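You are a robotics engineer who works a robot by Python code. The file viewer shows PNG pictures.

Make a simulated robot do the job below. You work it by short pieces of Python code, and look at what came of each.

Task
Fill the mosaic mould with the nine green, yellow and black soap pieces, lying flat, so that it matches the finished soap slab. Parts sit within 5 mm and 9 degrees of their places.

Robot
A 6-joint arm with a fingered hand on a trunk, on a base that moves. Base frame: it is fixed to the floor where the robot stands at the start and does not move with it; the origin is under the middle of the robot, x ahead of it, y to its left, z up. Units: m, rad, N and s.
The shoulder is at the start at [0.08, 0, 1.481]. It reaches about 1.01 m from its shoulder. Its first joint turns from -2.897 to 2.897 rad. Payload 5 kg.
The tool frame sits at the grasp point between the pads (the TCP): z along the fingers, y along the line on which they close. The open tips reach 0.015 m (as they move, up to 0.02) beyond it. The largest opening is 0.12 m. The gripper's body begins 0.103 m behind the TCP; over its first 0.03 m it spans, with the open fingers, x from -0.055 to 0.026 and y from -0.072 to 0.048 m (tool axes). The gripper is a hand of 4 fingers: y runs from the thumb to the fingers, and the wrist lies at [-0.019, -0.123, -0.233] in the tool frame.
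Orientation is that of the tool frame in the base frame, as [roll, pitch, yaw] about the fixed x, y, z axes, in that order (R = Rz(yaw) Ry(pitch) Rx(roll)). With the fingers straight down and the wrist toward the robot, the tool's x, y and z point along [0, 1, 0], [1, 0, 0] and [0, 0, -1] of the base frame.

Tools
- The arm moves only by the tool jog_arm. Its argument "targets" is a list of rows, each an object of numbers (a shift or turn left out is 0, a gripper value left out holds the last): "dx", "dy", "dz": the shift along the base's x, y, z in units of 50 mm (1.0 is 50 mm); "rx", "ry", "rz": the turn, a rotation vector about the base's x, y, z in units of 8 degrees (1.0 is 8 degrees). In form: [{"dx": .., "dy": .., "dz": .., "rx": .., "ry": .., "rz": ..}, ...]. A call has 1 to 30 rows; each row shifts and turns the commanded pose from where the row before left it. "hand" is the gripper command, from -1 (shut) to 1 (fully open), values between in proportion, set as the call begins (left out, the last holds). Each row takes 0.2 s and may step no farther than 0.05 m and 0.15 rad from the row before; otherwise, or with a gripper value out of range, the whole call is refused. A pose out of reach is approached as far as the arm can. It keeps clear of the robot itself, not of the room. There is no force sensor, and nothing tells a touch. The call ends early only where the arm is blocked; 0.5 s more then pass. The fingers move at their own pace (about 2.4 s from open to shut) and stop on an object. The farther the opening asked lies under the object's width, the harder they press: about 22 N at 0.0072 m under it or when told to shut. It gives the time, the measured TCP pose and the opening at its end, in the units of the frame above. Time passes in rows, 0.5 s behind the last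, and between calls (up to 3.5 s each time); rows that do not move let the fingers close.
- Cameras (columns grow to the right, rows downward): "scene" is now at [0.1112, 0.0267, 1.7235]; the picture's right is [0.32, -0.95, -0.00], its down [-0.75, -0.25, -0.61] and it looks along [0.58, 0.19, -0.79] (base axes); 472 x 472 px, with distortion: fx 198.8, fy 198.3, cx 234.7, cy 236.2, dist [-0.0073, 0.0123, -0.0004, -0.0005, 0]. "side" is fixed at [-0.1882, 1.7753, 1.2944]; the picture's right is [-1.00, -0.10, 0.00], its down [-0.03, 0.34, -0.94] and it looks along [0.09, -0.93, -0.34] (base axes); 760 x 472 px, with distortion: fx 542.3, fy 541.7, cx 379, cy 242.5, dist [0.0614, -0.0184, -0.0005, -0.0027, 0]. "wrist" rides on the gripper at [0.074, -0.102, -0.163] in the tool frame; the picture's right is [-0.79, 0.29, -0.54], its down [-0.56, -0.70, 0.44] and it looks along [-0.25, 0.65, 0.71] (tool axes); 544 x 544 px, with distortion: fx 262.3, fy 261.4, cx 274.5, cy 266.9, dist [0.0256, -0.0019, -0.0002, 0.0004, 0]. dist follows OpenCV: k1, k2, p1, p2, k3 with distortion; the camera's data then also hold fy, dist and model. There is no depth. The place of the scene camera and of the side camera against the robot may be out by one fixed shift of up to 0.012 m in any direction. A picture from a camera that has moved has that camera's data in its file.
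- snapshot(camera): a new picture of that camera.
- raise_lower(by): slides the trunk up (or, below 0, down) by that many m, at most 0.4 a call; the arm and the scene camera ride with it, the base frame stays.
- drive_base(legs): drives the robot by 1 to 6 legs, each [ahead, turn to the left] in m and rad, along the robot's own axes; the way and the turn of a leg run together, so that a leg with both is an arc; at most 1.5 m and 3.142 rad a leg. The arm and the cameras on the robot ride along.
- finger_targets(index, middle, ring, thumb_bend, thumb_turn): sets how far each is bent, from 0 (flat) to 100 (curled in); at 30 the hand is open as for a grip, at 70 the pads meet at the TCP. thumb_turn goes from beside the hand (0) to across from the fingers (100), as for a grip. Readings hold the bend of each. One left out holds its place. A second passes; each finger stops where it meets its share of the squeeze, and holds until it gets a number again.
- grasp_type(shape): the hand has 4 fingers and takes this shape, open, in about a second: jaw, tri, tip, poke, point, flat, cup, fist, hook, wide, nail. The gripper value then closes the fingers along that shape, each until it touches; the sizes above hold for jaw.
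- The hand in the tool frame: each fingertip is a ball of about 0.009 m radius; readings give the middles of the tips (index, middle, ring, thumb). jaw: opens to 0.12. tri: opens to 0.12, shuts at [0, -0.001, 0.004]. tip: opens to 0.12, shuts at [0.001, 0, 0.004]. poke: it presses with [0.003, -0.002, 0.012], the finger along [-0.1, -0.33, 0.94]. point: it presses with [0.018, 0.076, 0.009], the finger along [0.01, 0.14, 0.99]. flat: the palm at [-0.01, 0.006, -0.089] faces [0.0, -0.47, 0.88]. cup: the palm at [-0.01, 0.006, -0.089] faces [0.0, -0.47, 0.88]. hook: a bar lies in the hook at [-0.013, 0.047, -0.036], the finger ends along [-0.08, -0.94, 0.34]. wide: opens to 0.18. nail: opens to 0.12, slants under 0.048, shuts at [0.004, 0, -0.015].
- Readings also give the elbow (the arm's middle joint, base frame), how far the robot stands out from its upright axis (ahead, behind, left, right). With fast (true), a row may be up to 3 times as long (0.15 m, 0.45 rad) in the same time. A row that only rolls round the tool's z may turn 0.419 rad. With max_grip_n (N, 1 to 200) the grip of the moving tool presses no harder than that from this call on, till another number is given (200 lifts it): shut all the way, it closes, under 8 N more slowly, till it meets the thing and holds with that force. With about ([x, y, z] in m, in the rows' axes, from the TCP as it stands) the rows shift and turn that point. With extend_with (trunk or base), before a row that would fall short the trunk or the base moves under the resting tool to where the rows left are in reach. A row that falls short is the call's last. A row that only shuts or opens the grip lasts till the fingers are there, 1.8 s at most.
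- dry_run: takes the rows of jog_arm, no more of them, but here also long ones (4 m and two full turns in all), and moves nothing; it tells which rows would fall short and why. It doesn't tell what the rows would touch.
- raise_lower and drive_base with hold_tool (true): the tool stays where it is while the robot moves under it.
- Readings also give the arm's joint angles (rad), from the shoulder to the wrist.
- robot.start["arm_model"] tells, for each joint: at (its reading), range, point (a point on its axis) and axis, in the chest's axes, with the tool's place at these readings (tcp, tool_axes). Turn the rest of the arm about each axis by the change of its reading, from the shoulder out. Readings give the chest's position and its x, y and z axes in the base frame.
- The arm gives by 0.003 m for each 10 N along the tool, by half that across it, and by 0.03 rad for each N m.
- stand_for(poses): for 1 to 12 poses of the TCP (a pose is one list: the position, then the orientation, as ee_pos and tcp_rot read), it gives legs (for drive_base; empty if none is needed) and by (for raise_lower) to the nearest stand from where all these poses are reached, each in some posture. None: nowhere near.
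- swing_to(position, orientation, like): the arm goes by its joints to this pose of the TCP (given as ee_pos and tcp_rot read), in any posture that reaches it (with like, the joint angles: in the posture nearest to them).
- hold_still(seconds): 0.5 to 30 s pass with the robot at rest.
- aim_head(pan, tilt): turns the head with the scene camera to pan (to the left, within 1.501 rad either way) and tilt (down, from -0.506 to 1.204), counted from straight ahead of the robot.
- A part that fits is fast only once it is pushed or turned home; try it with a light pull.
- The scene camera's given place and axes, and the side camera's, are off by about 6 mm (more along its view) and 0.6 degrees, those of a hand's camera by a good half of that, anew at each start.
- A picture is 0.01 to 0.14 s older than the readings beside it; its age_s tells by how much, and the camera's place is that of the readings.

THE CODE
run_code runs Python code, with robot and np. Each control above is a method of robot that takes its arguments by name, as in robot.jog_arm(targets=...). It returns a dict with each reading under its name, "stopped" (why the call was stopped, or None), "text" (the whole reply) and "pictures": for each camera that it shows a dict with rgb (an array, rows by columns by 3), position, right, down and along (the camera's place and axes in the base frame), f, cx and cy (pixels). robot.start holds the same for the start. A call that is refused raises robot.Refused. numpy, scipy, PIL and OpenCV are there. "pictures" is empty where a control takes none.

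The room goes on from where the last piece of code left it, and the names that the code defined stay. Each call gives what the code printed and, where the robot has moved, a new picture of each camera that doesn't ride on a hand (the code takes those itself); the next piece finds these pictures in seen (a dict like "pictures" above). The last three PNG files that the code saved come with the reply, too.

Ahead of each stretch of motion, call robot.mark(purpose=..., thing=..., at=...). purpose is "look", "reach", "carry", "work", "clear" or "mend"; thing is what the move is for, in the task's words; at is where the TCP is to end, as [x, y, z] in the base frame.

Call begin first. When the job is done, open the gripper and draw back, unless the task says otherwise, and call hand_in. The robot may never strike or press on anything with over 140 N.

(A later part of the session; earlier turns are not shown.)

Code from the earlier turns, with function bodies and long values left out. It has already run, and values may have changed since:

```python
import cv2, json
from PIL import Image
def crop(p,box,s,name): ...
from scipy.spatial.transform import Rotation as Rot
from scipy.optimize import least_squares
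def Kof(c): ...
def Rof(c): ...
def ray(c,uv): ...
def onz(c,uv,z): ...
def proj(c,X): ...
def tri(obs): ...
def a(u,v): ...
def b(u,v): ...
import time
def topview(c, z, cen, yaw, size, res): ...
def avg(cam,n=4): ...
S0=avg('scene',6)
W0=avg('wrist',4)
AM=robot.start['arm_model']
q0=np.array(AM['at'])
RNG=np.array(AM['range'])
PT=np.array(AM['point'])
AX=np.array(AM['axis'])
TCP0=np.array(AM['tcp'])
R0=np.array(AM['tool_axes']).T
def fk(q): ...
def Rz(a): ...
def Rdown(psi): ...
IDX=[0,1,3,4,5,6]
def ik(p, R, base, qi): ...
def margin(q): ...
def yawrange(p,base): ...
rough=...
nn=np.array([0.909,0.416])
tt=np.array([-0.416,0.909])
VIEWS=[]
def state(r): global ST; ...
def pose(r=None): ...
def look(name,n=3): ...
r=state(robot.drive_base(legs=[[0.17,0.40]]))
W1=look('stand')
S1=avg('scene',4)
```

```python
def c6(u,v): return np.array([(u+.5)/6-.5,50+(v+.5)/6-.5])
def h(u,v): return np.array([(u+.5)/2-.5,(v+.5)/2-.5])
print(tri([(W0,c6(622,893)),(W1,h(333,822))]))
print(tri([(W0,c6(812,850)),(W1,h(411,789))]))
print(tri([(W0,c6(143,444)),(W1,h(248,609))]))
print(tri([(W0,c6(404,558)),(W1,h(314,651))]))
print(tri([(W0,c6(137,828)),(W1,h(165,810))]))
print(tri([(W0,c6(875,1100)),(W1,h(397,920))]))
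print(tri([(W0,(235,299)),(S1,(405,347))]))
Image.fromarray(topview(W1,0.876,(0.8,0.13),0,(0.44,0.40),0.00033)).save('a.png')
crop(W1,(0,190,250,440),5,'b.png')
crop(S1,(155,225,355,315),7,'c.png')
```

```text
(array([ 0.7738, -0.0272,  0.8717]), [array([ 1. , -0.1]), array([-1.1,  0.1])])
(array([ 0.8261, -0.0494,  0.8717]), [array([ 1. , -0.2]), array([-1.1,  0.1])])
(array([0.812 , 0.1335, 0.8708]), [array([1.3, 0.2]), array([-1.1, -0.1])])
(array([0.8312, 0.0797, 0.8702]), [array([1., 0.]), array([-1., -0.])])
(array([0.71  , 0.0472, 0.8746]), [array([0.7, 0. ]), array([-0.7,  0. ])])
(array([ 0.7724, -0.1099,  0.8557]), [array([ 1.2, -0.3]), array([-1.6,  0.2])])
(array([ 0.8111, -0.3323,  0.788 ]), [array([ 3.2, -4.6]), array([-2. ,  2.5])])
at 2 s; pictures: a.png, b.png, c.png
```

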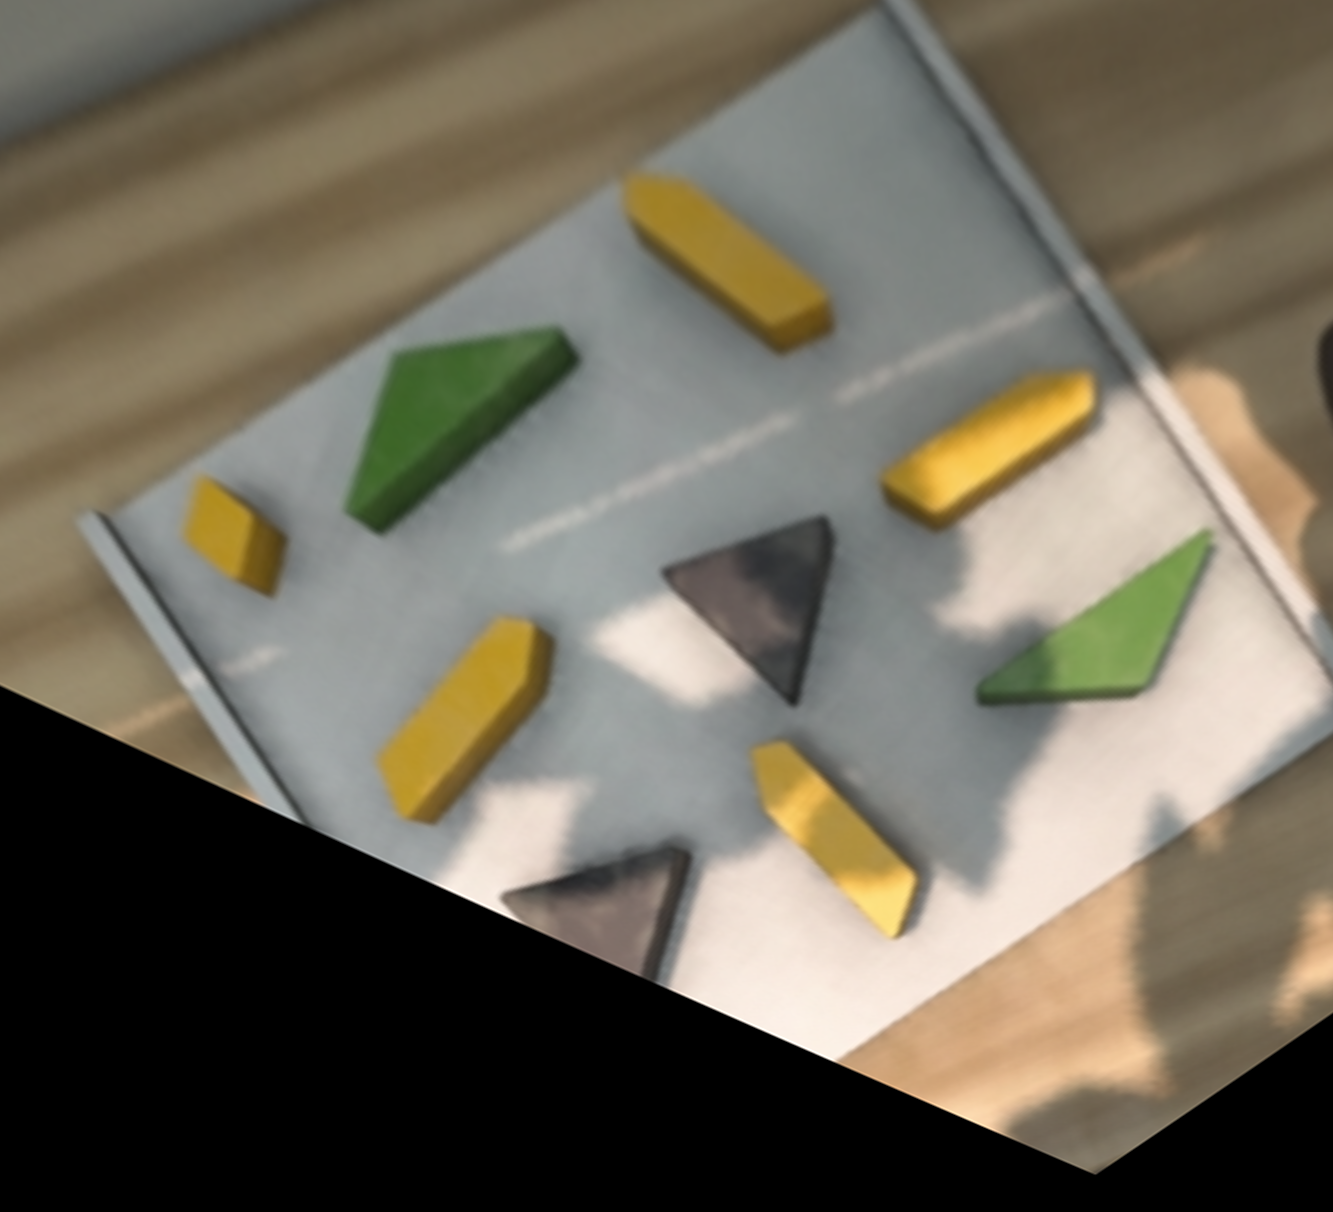

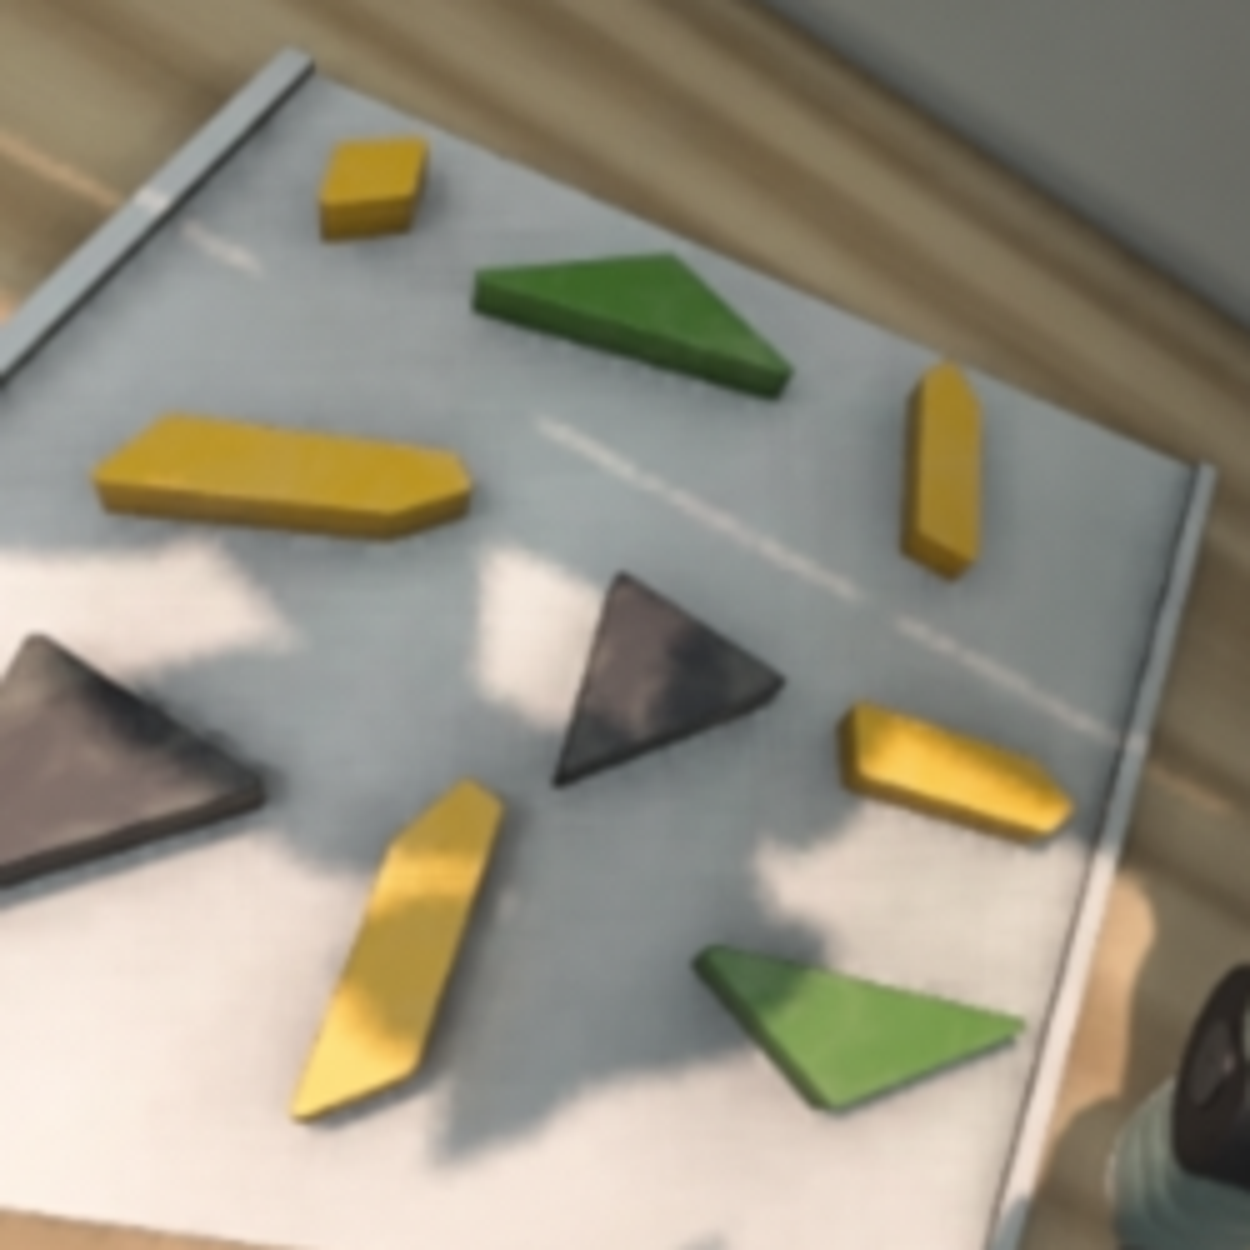

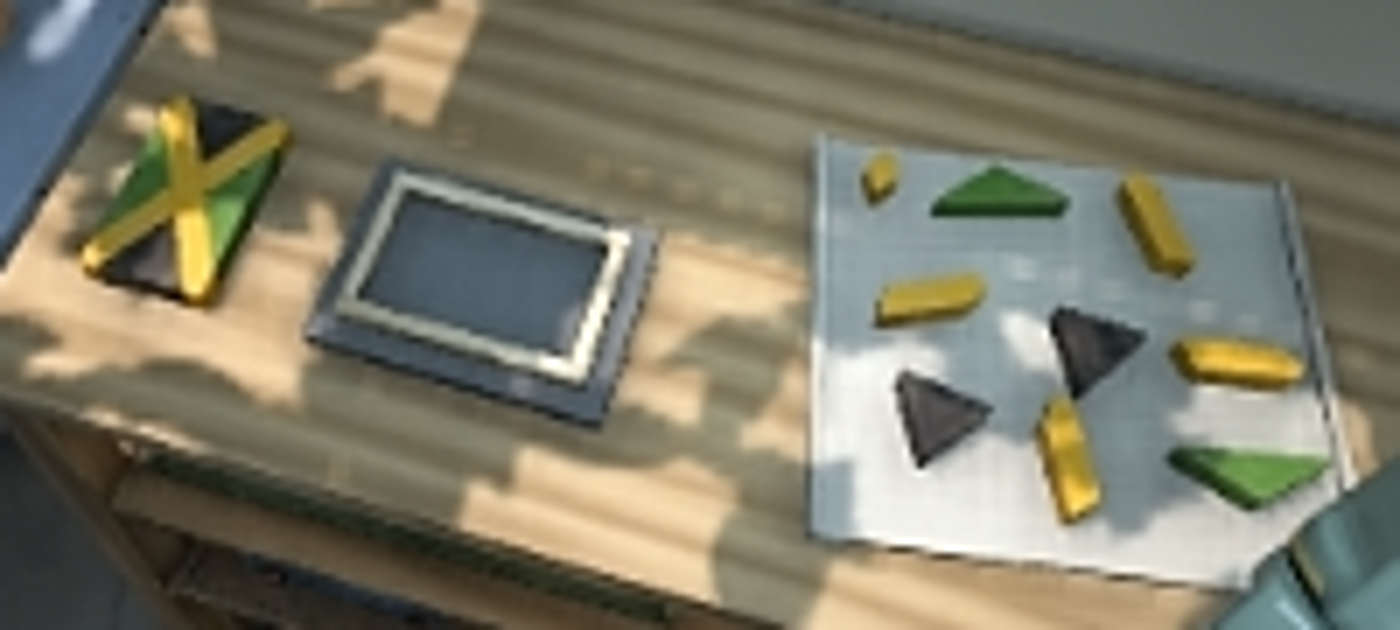

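```python
def halfpoly(hs):
    # consecutive half planes n.p<=c, counter-clockwise
    V=[]
    for i in range(len(hs)):
        (n1,c1),(n2,c2)=hs[i-1],hs[i]
        V.append(np.linalg.solve(np.array([n1,n2]),[c1,c2]))
    return np.array(V)
def centroid(V):
    x,y=V[:,0],V[:,1];x1,y1=np.roll(x,-1),np.roll(y,-1);cr=x*y1-x1*y
    return np.array([((x+x1)*cr).sum(),((y+y1)*cr).sum()])/(3*cr.sum())
def R2(a): return np.array([[np.cos(a),-np.sin(a)],[np.sin(a),np.cos(a)]])
def pattern(L,W,hw,g):
    th=np.arctan2(W,L);s,c=np.sin(th),np.cos(th)
    n1=np.array([-s,c]);n2=np.array([s,c]);ex=np.array([1.,0]);ey=np.array([0,1.])
    A=halfpoly([(-n2,-hw-g),(-n1,hw-g),(ex,L/2-g),(ey,W/2-g),(n1,hw-g)])
    B=(A*[1,-1])[::-1]
    G=halfpoly([(-n2,-hw-g),(-n1,-hw-g),(ey,W/2-g)])
    K=halfpoly([(n1,-hw-g),(-n2,-hw-g),(ex,L/2-g)])
    C=halfpoly([(-n2,hw-g),(-n1,hw-g),(n2,hw-g),(n1,hw-g)])
    out={}
    for k,V,a in[('A',A,th),('B',B,-th),('G',G,-np.pi/2),('K',K,np.pi),('C',C,0)]:
        ce=centroid(V);out[k]=dict(V=(V-ce)@R2(a),c=ce,a=a)   # local x: bar tip / triangle apex
    return out
SH=dict(L=0.15,W=0.096,hw=0.0125,g=0.002,H=0.02)
def shapes(sh=None):
    sh=sh or SH;return pattern(sh['L'],sh['W'],sh['hw'],sh['g'])
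for k,v in shapes().items(): print(k,v['V']*1000,v['c'])
def tv(u,v):
    X=np.array([0.8+(606-v)*0.00033,0.13+(666.5-u)*0.00033,0.876]);c=W1['position']
    return (c+(X-c)*(0.871-c[2])/(0.876-c[2]))[:2]
KIND=dict(C='C',GA='G',GB='G',KA='K',KB='K',Y1='B',Y2='A',Y3='A',Y4='B')
d=np.radians
PC=dict(C=[*tv(219,526),d(19)],GA=[*tv(433,396),d(41)],GB=[*tv(1112,635),d(-145)],KA=[*tv(760,595),d(-45)],KB=[*tv(610,915),d(-45)],
 Y1=[*tv(727,252),d(49)],Y2=[*tv(995,442),d(-59)],Y3=[*tv(833,834),d(43)],Y4=[*tv(460,710),d(-39)])
ZT=0.871
def prism(kind,p,zt,sh=None):
    sh=sh or SH;V=shapes(sh)[kind]['V']@R2(p[2]).T+np.array(p[:2])
    return np.c_[V,np.full(len(V),zt)],np.c_[V,np.full(len(V),zt-sh['H'])]
def vis_edges(T,B,cp):
    n=len(T);E=[];fv=[]
    for i in range(n):
        j=(i+1)%n;nrm=np.cross(T[j]-T[i],T[i]-B[i]);fv.append(nrm@(cp-T[i])>0)
    for i in range(n):
        j=(i+1)%n
        E.append((i,j,'crease' if fv[i] else 'sil'))
        if fv[i]:E.append((n+i,n+j,'bot'))
        if fv[i]!=fv[i-1]:E.append((i,n+i,'vsil'))
    return E
def overlay(c,objs,box,s,name,gain=1.0):
    im=np.array(Image.fromarray(np.clip(c['rgb']*gain,0,255).astype(np.uint8)).crop(box).resize(((box[2]-box[0])*s,(box[3]-box[1])*s),Image.BICUBIC))
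    for T,B in objs:
        X=np.r_[T,B]
        if (((X-c['position'])@c['along'])<0.02).any():continue
        uv=(proj(c,X)-box[:2]+.5)*s-.5
        if np.abs(uv).max()>20000:continue
        for i,j,t in vis_edges(T,B,c['position']):
            cv2.line(im,tuple((uv[i]*16).astype(int).tolist()),tuple((uv[j]*16).astype(int).tolist()),(255,0,0) if t in('sil','crease') else (0,255,255),1,cv2.LINE_AA,4)
    if name: Image.fromarray(im).save(name)
    return im
overlay(W1,[prism(KIND[k],PC[k],ZT) for k in PC],(0,190,250,440),5,'a.png')
overlay(W0,[prism(KIND[k],PC[k],ZT) for k in PC],(0,50,180,250),6,'b.png');
```

```text
A [[-37.0735  10.5545]
 [-27.3873 -10.4455]
 [ 31.7519 -10.4455]
 [ 38.0837  -0.5519]
 [ 20.7299  10.5545]] [0.0406 0.0259]
B [[ 20.7299 -10.5545]
 [ 38.0837   0.5519]
 [ 31.7519  10.4455]
 [-27.3873  10.4455]
 [-37.0735 -10.5545]] [ 0.0406 -0.0259]
G [[ -9.5949 -44.976 ]
 [ 19.1898  -0.    ]
 [ -9.5949  44.976 ]] [0.     0.0364]
K [[-15.367  -29.5046]
 [ 30.734    0.    ]
 [-15.367   29.5046]] [0.0576 0.    ]
C [[-19.4786   0.    ]
 [  0.     -12.4663]
 [ 19.4786   0.    ]
 [ -0.      12.4663]] [0. 0.]
at 2 s; pictures: a.png, b.png
```

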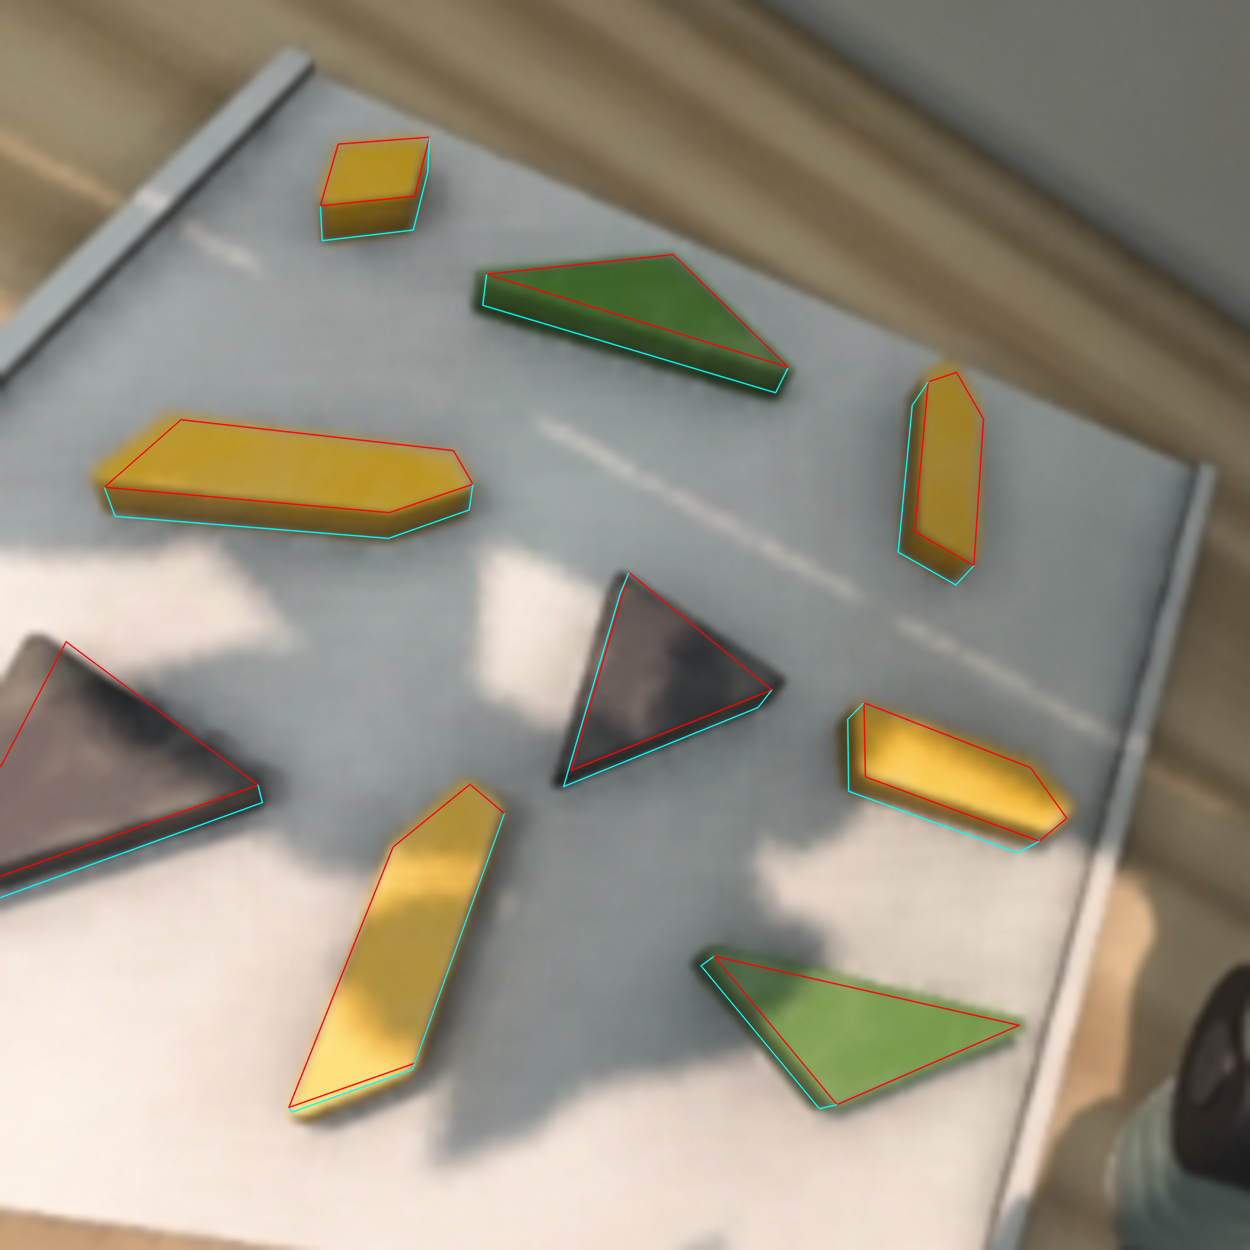

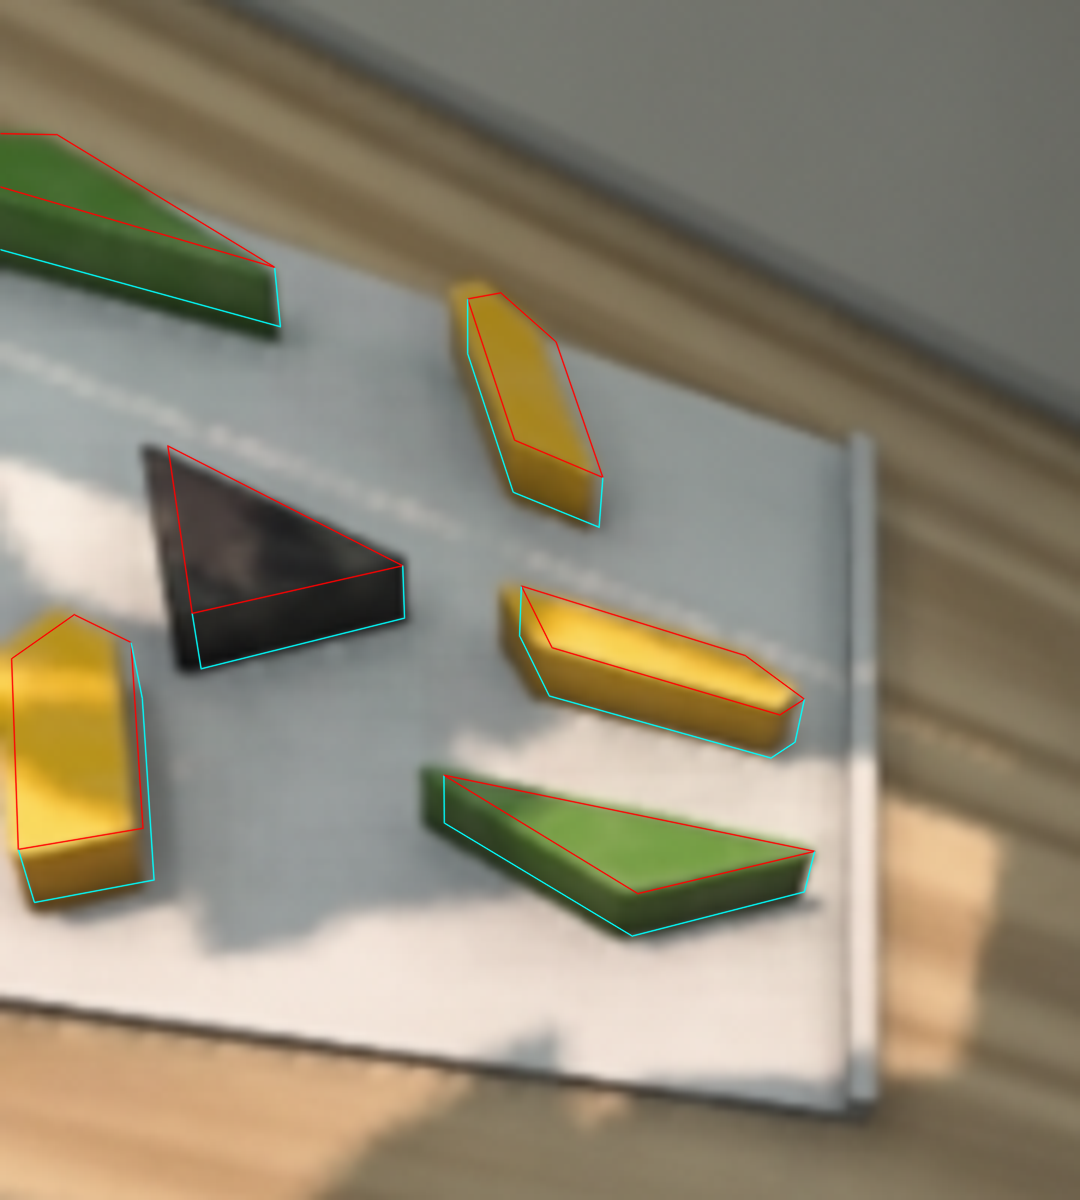

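```python
from scipy.ndimage import map_coordinates,gaussian_filter1d
HE=np.zeros(6)
def corr(c,he=None,dv=None):
    he=HE if he is None else he
    R=Rof(c)@Rot.from_rotvec(he[3:]).as_matrix();p=np.array(c['position'])+Rof(c)@he[:3]
    if dv is not None:
        Q=Rot.from_rotvec(dv[3:]).as_matrix();p=c['tcp']+Q@(p-c['tcp'])+dv[:3];R=Q@R
    o=dict(c);o.update(position=p,right=R[:,0],down=R[:,1],along=R[:,2],_R=R);return o
def pj(c,X):
    Y=(X-c['position'])@(c['_R'] if '_R' in c else Rof(c))
    x=Y[:,0]/Y[:,2];y=Y[:,1]/Y[:,2];r2=x*x+y*y;k1,k2,p1,p2,k3=c['dist'];f=1+k1*r2+k2*r2*r2
    return np.c_[(x*f+2*p1*x*y+p2*(r2+2*x*x))*c['f']+c['cx'],(y*f+p1*(r2+2*y*y)+2*p2*x*y)*c['fy']+c['cy']]
def hidden(X,cp,others):
    # is the sight line to X cut by one of the upright prisms?
    out=np.zeros(len(X),bool)
    for T,B in others:
        d=cp-X;lo=np.full(len(X),1e-4);hi=np.ones(len(X));up=T[0]-B[0];up=up/np.linalg.norm(up)
        pl=[(up,T[0]),(-up,B[0])]+[(np.cross(T[(i+1)%len(T)]-T[i],up),T[i]) for i in range(len(T))]
        for n,p in pl:
            n=n/np.linalg.norm(n);a_=(X-p)@n-0.0008;b_=d@n
            t=-a_/np.where(np.abs(b_)<1e-12,1e-12,b_)
            hi=np.where(b_>0,np.minimum(hi,t),hi);lo=np.where(b_<0,np.maximum(lo,t),lo)
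        out|=lo<hi
    return out
def measure(c,X,E,others=(),rng=3.0,step=2.5,thr=4,near=2.5):
    img=c['rgb'].astype(float);H_,W_=img.shape[:2];M=[]
    if (((X-c['position'])@c['along'])<0.03).any():return M
    uv=pj(c,X)
    for e,(i,j,typ) in enumerate(E):
        Lp=np.linalg.norm(uv[j]-uv[i])
        if Lp<5 or Lp>900:continue
        s=np.linspace(2.2/Lp,1-2.2/Lp,max(1,int((Lp-4)/step)))
        if len(s)==1:s=np.array([.5])
        Q=X[i]+s[:,None]*(X[j]-X[i]);u=pj(c,Q);t=pj(c,Q+1e-3*(X[j]-X[i]))-u;t/=np.linalg.norm(t,axis=1,keepdims=True);n=np.c_[t[:,1],-t[:,0]]
        ok=(u>rng+2).all(1)&(u[:,0]<W_-rng-3)&(u[:,1]<H_-rng-3)&~hidden(Q,c['position'],others)
        if 'mask' in c:
            ui=np.clip(u.round().astype(int),0,[W_-1,H_-1]);ok&=~c['mask'][ui[:,1],ui[:,0]]
        for e2,(i2,j2,t2) in enumerate(E):
            if e2==e:continue
            v=uv[j2]-uv[i2];l=np.linalg.norm(v)
            if l<5 or abs(v@t[0])/l<0.9:continue
            k=np.clip((u-uv[i2])@v/l**2,0,1);dd=np.linalg.norm(u-uv[i2]-k[:,None]*v,axis=1)
            if typ=='crease':ok&=dd>near+1
            elif typ=='bot':ok&=dd>near
        o=np.arange(-rng-1.5,rng+1.51,0.25)
        for k in np.where(ok)[0]:
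            pts=u[k]+o[:,None,None]*n[k]+np.array([-1,0,1.])[None,:,None]*t[k]
            pr=np.stack([map_coordinates(img[...,ch],[pts[...,1],pts[...,0]],order=1,mode='nearest').mean(1) for ch in range(3)],1)
            g=gaussian_filter1d(pr,2.0,axis=0,order=1,mode='nearest')*4
            gm=np.sqrt((g**2).sum(1)/3) if typ=='crease' else np.sqrt(g.mean(1)**2+2*((g-g.mean(1,keepdims=True))**2).sum(1))
            pk=[m for m in range(6,len(o)-6) if gm[m]>=gm[m-1] and gm[m]>gm[m+1] and gm[m]>thr]
            if not pk:continue
            m=max(pk,key=lambda m:gm[m]*np.exp(-0.5*(o[m]/rng)**2*1.5))
            off=o[m]+0.125*(gm[m-1]-gm[m+1])/(gm[m-1]-2*gm[m]+gm[m+1])
            M.append((i,j,s[k],*(u[k]+off*n[k]),*n[k],0.6 if typ=='bot' else 1.0))
    return np.array(M)
def eres(c,X,M):
    if len(M)==0:return np.zeros(0)
    i=M[:,0].astype(int);j=M[:,1].astype(int);Q=X[i]+M[:,2:3]*(X[j]-X[i])
    return ((pj(c,Q)-M[:,3:5])*M[:,5:7]).sum(1)*M[:,7]
def fit(par,free,build,prior,rngs=(4,3,2,1.5),sig=0.5,verbose=True):
    # par: dict of arrays; build(par)-> list of (cam,X,Efun,others)
    par={k:np.atleast_1d(np.array(v,float)) for k,v in par.items()}
    def unpack(x):
        p=dict(par);k=0
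        for f in free: p[f]=x[k:k+len(par[f])];k+=len(par[f])
        return p
    x=np.concatenate([par[f] for f in free])
    for rg in rngs:
        Ms=[measure(c,X,E(),O(),rng=rg) for c,X,E,O in build(unpack(x))]
        def fun(x):
            p=unpack(x)
            r=np.concatenate([eres(c,X,M) for (c,X,E,O),M in zip(build(p),Ms)])/sig
            r=np.sign(r)*np.sqrt(np.log1p(r*r))
            return np.r_[r*0.6,prior(p)]
        sol=least_squares(fun,x,x_scale=0.001,max_nfev=15);x=sol.x
    p=unpack(x);rr=[eres(c,X,M) for (c,X,E,O),M in zip(build(p),Ms)]
    sd=np.sqrt(np.diag(np.linalg.pinv(sol.jac.T@sol.jac)));fit.sd={f:unpack(sd)[f] for f in free};fit.rr=rr;fit.Ms=Ms
    if verbose:print('n',sum(map(len,rr)),'median px',np.median(np.abs(np.concatenate(rr))).round(3),'cost',round(sol.cost,1))
    return p
def item(c,TB,others=()):
    T,B=TB;return (c,np.r_[T,B],lambda:vis_edges(T,B,c['position']),lambda:others)
def shd(p): return dict(zip(['L','W','hw','g','H'],p['sh']))
_sc={}
def shapes(sh=None):
    sh=sh or SH;key=(sh['L'],sh['W'],sh['hw'],sh['g'])
    if key not in _sc:
        if len(_sc)>500:_sc.clear()
        _sc[key]=pattern(*key)
    return _sc[key]
def build1(p):
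    out=[];sh=shd(p);pr={k:prism(KIND[k],p[k],p['zt'][0],sh) for k in KIND}
    for n,v in enumerate(VIEWS):
        c=corr(v,p['he'],p['dv%d'%n])
        for k in KIND: out.append(item(c,pr[k]))
    return out
def prior1(p):
    r=[p['he'][:3]/0.002,p['he'][3:]/0.004,(p['sh']-[0.15,0.096,0.012,0.0015,0.02])/[0.01,0.01,0.003,0.002,0.003]]
    for n in range(len(VIEWS)): r+=[p['dv%d'%n][:3]/0.0007,p['dv%d'%n][3:]/0.0015]
    return np.concatenate(r)
par=dict(PC);par.update(zt=[0.871],sh=[0.15,0.096,0.012,0.0015,0.02],he=np.zeros(6),dv0=np.zeros(6),dv1=np.zeros(6))
t0=time.time()
p1=fit(par,list(par),build1,prior1)
print(time.time()-t0)
for k in p1:print(k,p1[k],fit.sd[k])
for k in('KA','KB'):
    for da in(0,120,240):
        q=dict(p1);q[k]=p1[k]+[0,0,d(da)]
        bb=lambda p:[item(corr(v,p['he'],p['dv%d'%n]),prism('K',p[k],p['zt'][0],shd(p))) for n,v in enumerate(VIEWS)]
        q=fit(q,[k],bb,lambda p:np.zeros(0));print(k,q[k][:2],np.degrees(q[k][2]))
overlay(corr(W1,p1['he'],p1['dv1']),[prism(KIND[k],p1[k],p1['zt'][0],shd(p1)) for k in PC],(0,190,250,440),5,'a.png');
```

```text
n 743 median px 0.098 cost 20.9
14.66289234161377
C [0.8281 0.2823 0.3342] [0.0031 0.0027 0.044 ]
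GA [0.8699 0.2095 0.7115] [0.0032 0.0026 0.0097]
GB [ 0.7923 -0.0139 -2.5477] [0.0029 0.0024 0.0069]
KA [ 0.8052  0.1037 -0.7329] [0.0029 0.0024 0.0143]
KB [ 0.6963  0.1551 -0.774 ] [0.0026 0.0022 0.0134]
Y1 [0.9205 0.1147 0.8862] [0.0035 0.0026 0.0126]
Y2 [ 0.8566  0.0248 -0.9886] [0.0032 0.0024 0.0108]
Y3 [0.7249 0.0778 0.761 ] [0.0026 0.0022 0.0085]
Y4 [ 0.7658  0.2029 -0.7141] [0.0028 0.0024 0.0092]
zt [0.8729] [0.0029]
sh [0.1482 0.0883 0.0105 0.0001 0.0223] [0.0023 0.0017 0.0003 0.0003 0.0004]
he [-0.0001 -0.0006  0.0003  0.0011 -0.0003  0.004 ] [0.002  0.0019 0.002  0.0032 0.0031 0.0026]
dv0 [ 0.0001 -0.0001  0.0001  0.0003 -0.0004 -0.0006] [0.0007 0.0007 0.0007 0.0014 0.0014 0.0013]
dv1 [-0.0001  0.0001 -0.0001  0.      0.0002  0.0003] [0.0007 0.0007 0.0007 0.0015 0.0015 0.0014]
n 78 median px 0.179 cost 3.8
KA [0.8052 0.1037] -41.92251724530022
n 83 median px 0.072 cost 2.9
KA [0.8055 0.1029] 77.0547815277914
n 80 median px 0.091 cost 2.3
KA [0.8057 0.1035] 198.20022807733108
n 61 median px 0.275 cost 4.7
KB [0.6963 0.1551] -44.35219171789619
n 60 median px 0.184 cost 2.4
KB [0.6964 0.1549] 74.6381431363463
n 61 median px 0.163 cost 2.1
KB [0.6968 0.1552] 195.3332997523943
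at 2 s; pictures: a.png
```

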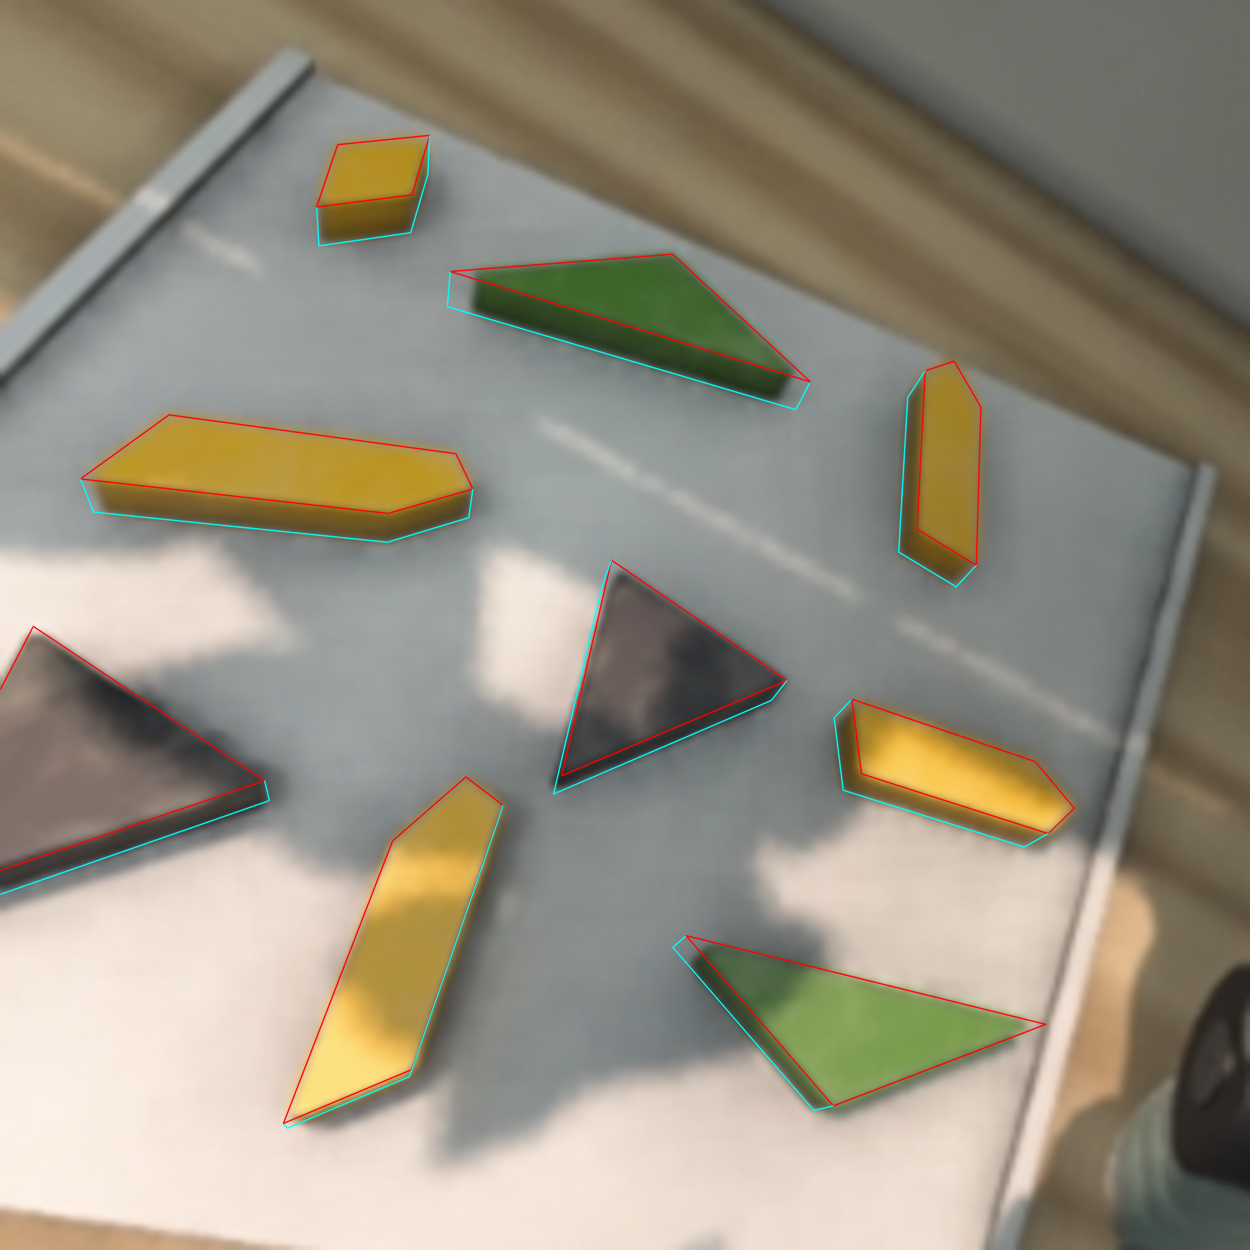

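```python
HE=p1['he'].copy();SH=shd(p1);ZT=p1['zt'][0];PC={k:p1[k].copy() for k in KIND}
CMD=[np.array([0.8116,-0.0003,1.1395]),Rdown(np.degrees(1.973)-90)]
def psi_of(R): return np.degrees(np.arctan2(R[1,1],R[0,1]))
PSI=[psi_of(CMD[1])]
def rows_to(way,vmax=0.04,wmax=0.135,vend=0.008,blend=0.03,acc=0.016):
    # way: list of (pos,psi[,tilt rotvec in base]) ; rounded corners, eased speed
    t0=Rot.from_matrix(CMD[1]@Rdown(PSI[0]).T).as_rotvec()
    k=vmax/wmax
    pts=[np.r_[CMD[0],np.radians(PSI[0])*k,t0*k]]+[np.r_[w[0],np.radians(w[1])*k,(np.array(w[2]) if len(w)>2 else np.zeros(3))*k] for w in way]
    dn=[pts[0]]
    ln=lambda v:max(np.linalg.norm(v[:3]),np.linalg.norm(v[3:]))
    for i in range(1,len(pts)-1):
        a_,b_,c_=pts[i-1],pts[i],pts[i+1]
        A=b_+(a_-b_)*min(blend/ln(a_-b_),0.5);C=b_+(c_-b_)*min(blend/ln(c_-b_),0.5)
        for s in np.linspace(0,1,15):dn.append((1-s)**2*A+2*s*(1-s)*b_+s*s*C)
    dn.append(pts[-1]);dn=np.array(dn)
    S=np.r_[0,np.cumsum([ln(v)+1e-9 for v in np.diff(dn,axis=0)])];Lt=S[-1]
    for n in range(1,90):
        i=np.arange(n);st=np.minimum(vmax,np.minimum(acc*(i+1),vend+acc*0.7*(n-1-i)))
        if st.sum()>=Lt:break
    ss=np.cumsum(st)/st.sum()*Lt
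    Q=np.array([np.interp(ss,S,dn[:,j]) for j in range(7)]).T
    rows=[];p,R=CMD[0].copy(),CMD[1].copy()
    for q in Q:
        Rn=Rot.from_rotvec(q[4:]/k).as_matrix()@Rdown(np.degrees(q[3]/k));dp=(q[:3]-p)/0.05;rv=np.degrees(Rot.from_matrix(Rn@R.T).as_rotvec())/8
        rows.append(dict(zip(['dx','dy','dz','rx','ry','rz'],map(float,np.r_[dp,rv]))));p,R=q[:3],Rn
    return rows,(p.copy(),R,way[-1][1])
def brief(r):
    p,R=pose(r)
    print('t',r['time_s'],'stopped',r['stopped'],'pos',p,'err mm',((p-CMD[0])*1000).round(1),'rot err deg',np.degrees(Rot.from_matrix(R@CMD[1].T).as_rotvec()).round(2),'open',r['opening'])
    print('  tips',r['fingertips'],'bend',r['bend'],'q',r['joint angles'],'chest z',r['chest position'][2])
def go(way,hand=None,dry=False,extra=0,grip=None,**kw):
    rows,end=rows_to(way,**kw)
    rows+=[dict(dx=0.0)]*extra
    if dry:
        print(len(rows),robot.dry_run(targets=rows[:30])['text']);return
    assert len(rows)<=30,len(rows)
    args={}
    if hand is not None:args['hand']=float(hand)
    if grip is not None:args['max_grip_n']=grip
    r=state(robot.jog_arm(targets=rows,**args))
    CMD[0],CMD[1],PSI[0]=end
    brief(r);return r
def hv(op): return op/0.06-1
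g=PC['GA'];psi=np.degrees(g[2]);u=np.array([np.cos(g[2]),np.sin(g[2])])
tgt=np.r_[g[:2]+u*0.003,ZT+0.045]
go([(tgt,psi)],dry=True)
robot.mark(purpose='reach',thing='green soap piece',at=[*map(float,tgt[:2]),float(ZT+0.003)])
r=state(robot.grasp_type(shape='tri'));brief(r)
r=go([(tgt,psi)],hand=hv(0.044))
V=look('GA hover')
overlay(corr(V),[prism(KIND[k],PC[k],ZT) for k in PC],(0,0,544,544),2,'a.png');
```

```text
11 every row is in reach
fingertips at the last pose, as now bent (base frame): [[0.918, 0.262, 0.914], [0.933, 0.246, 0.913], [0.947, 0.23, 0.918], [0.819, 0.167, 0.916]]
t 3.1 stopped None pos [0.8093 0.0001 1.1395] err mm [-2.3  0.4  0. ] rot err deg [0.02 0.11 0.  ] open 0.1185
  tips [[0.0119, 0.0674, 0.0039], [-0.0103, 0.0684, 0.0053], [-0.0322, -0.0091, -0.059], [0.0001, -0.0694, 0.0015]] bend [31.0, 30.0, 92.0, 30.0, 97.0] q [0.675, 0.504, 0.0, 1.915, 0.403, -1.862, -0.447] chest z 1.4808
t 5.8 stopped None pos [0.8711 0.2127 0.9186] err mm [-1.   1.3  0.7] rot err deg [ 0.08  0.34 -0.13] open 0.0435
  tips [[0.0107, 0.0313, 0.0056], [-0.012, 0.031, 0.0054], [-0.0332, -0.0078, -0.0646], [-0.0004, -0.0321, 0.0037]] bend [55.0, 55.0, 95.0, 55.0, 100.0] q [0.309, 0.454, 0.0, 1.286, 0.38, -1.218, -0.649] chest z 1.4808
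at 6 s; pictures: scene, side, a.png
```

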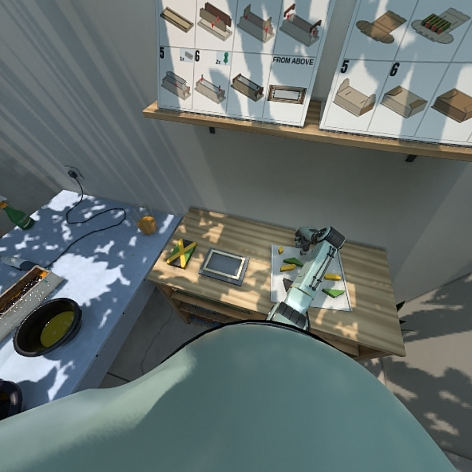

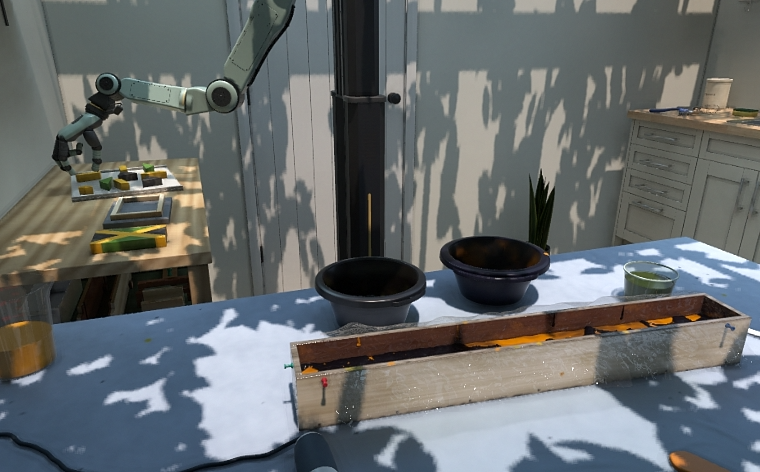

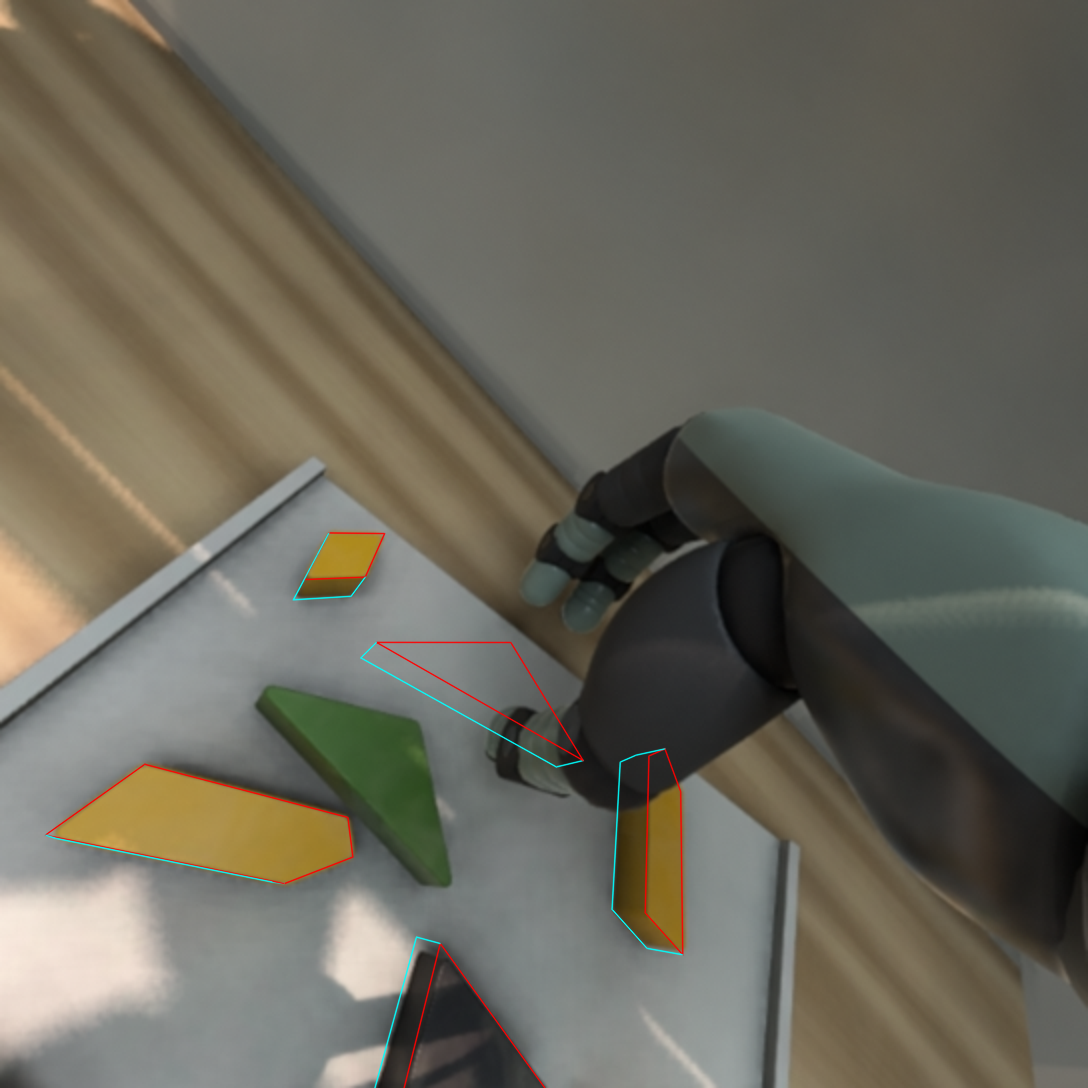

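```python
def handmask(c,poly):
    m=np.zeros(c['rgb'].shape[:2],np.uint8);cv2.fillPoly(m,[np.array(poly,np.int32)],1);c['mask']=m>0
handmask(V,np.array([(680,400),(510,560),(510,620),(570,650),(475,700),(475,790),(600,820),(690,805),(790,720),(860,880),(1088,1040),(1088,400)])/2)
pts=onz(corr(V),[h(262,682),h(418,722),h(452,890)],ZT);print(pts)
ce=pts.mean(0);ap=pts[1]-(pts[0]+pts[2])/2
par=dict(p1);par['GA2']=[ce[0],ce[1],np.arctan2(ap[1],ap[0])];par['dv2']=np.zeros(6)
par['KA']=np.array([0.8057,0.1035,d(198.2)]);par['KB']=np.array([0.6968,0.1552,d(195.3)])
def build1(p):
    out=[];sh=shd(p)
    for n,v in enumerate(VIEWS):
        c=corr(v,p['he'],p['dv%d'%n])
        for k in KIND: out.append(item(c,prism(KIND[k],p['GA2' if (k=='GA' and n>=2) else k],p['zt'][0],sh)))
    return out
p1=fit(par,list(par),build1,prior1)
for k in p1:print(k,p1[k],fit.sd[k])
HE=p1['he'].copy();SH=shd(p1);ZT=p1['zt'][0];PC={k:p1[k].copy() for k in KIND};PC['GA']=p1['GA2'].copy()
print(np.degrees(PC['GA'][2]))
overlay(corr(V,HE,p1['dv2']),[prism(KIND[k],PC[k],ZT) for k in PC],(0,240,400,544),3,'a.png');
crop(seen['side'],(40,110,220,280),6,'b.png')
Image.fromarray(topview(corr(V,HE,p1['dv2']),ZT,(0.82,0.19),0,(0.26,0.22),0.00025)).save('c.png')
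```

```text
[[0.7855 0.2418 0.8729]
 [0.8319 0.2075 0.8729]
 [0.8228 0.1503 0.8729]]
n 1172 median px 0.095 cost 30.7
C [0.8272 0.2821 0.3221] [0.0022 0.002  0.0134]
GA [0.8692 0.2096 0.7087] [0.0024 0.0021 0.0097]
GB [ 0.7915 -0.0134 -2.5472] [0.0023 0.002  0.0067]
KA [0.8055 0.1032 3.4586] [0.0022 0.002  0.0059]
KB [0.6966 0.1554 3.4113] [0.0019 0.0018 0.0106]
Y1 [0.9194 0.1149 0.8865] [0.0025 0.0022 0.0083]
Y2 [ 0.8558  0.0252 -0.9875] [0.0024 0.0021 0.0106]
Y3 [0.7244 0.078  0.7617] [0.002  0.0019 0.0083]
Y4 [ 0.7654  0.203  -0.7146] [0.002  0.0019 0.0045]
zt [0.8744] [0.0023]
sh [0.1492 0.0915 0.0109 0.0005 0.0224] [0.0011 0.001  0.0001 0.0001 0.0003]
he [-0.0006 -0.0005 -0.0002  0.0024 -0.0001  0.0042] [0.0019 0.0018 0.0019 0.0027 0.0022 0.0024]
dv0 [ 0.0003  0.      0.0001  0.0003 -0.0003 -0.0005] [0.0007 0.0007 0.0007 0.0013 0.0014 0.0013]
dv1 [-0.0003 -0.      0.0001  0.0001  0.0006 -0.0003] [0.0005 0.0005 0.0006 0.0013 0.0014 0.0012]
GA2 [0.8117 0.1998 0.3948] [0.0022 0.002  0.0042]
dv2 [ 0.     -0.     -0.0003  0.0002 -0.0006  0.0004] [0.0006 0.0006 0.0006 0.0014 0.0014 0.0013]
22.62170515130749
at 6 s; pictures: a.png, b.png, c.png
```

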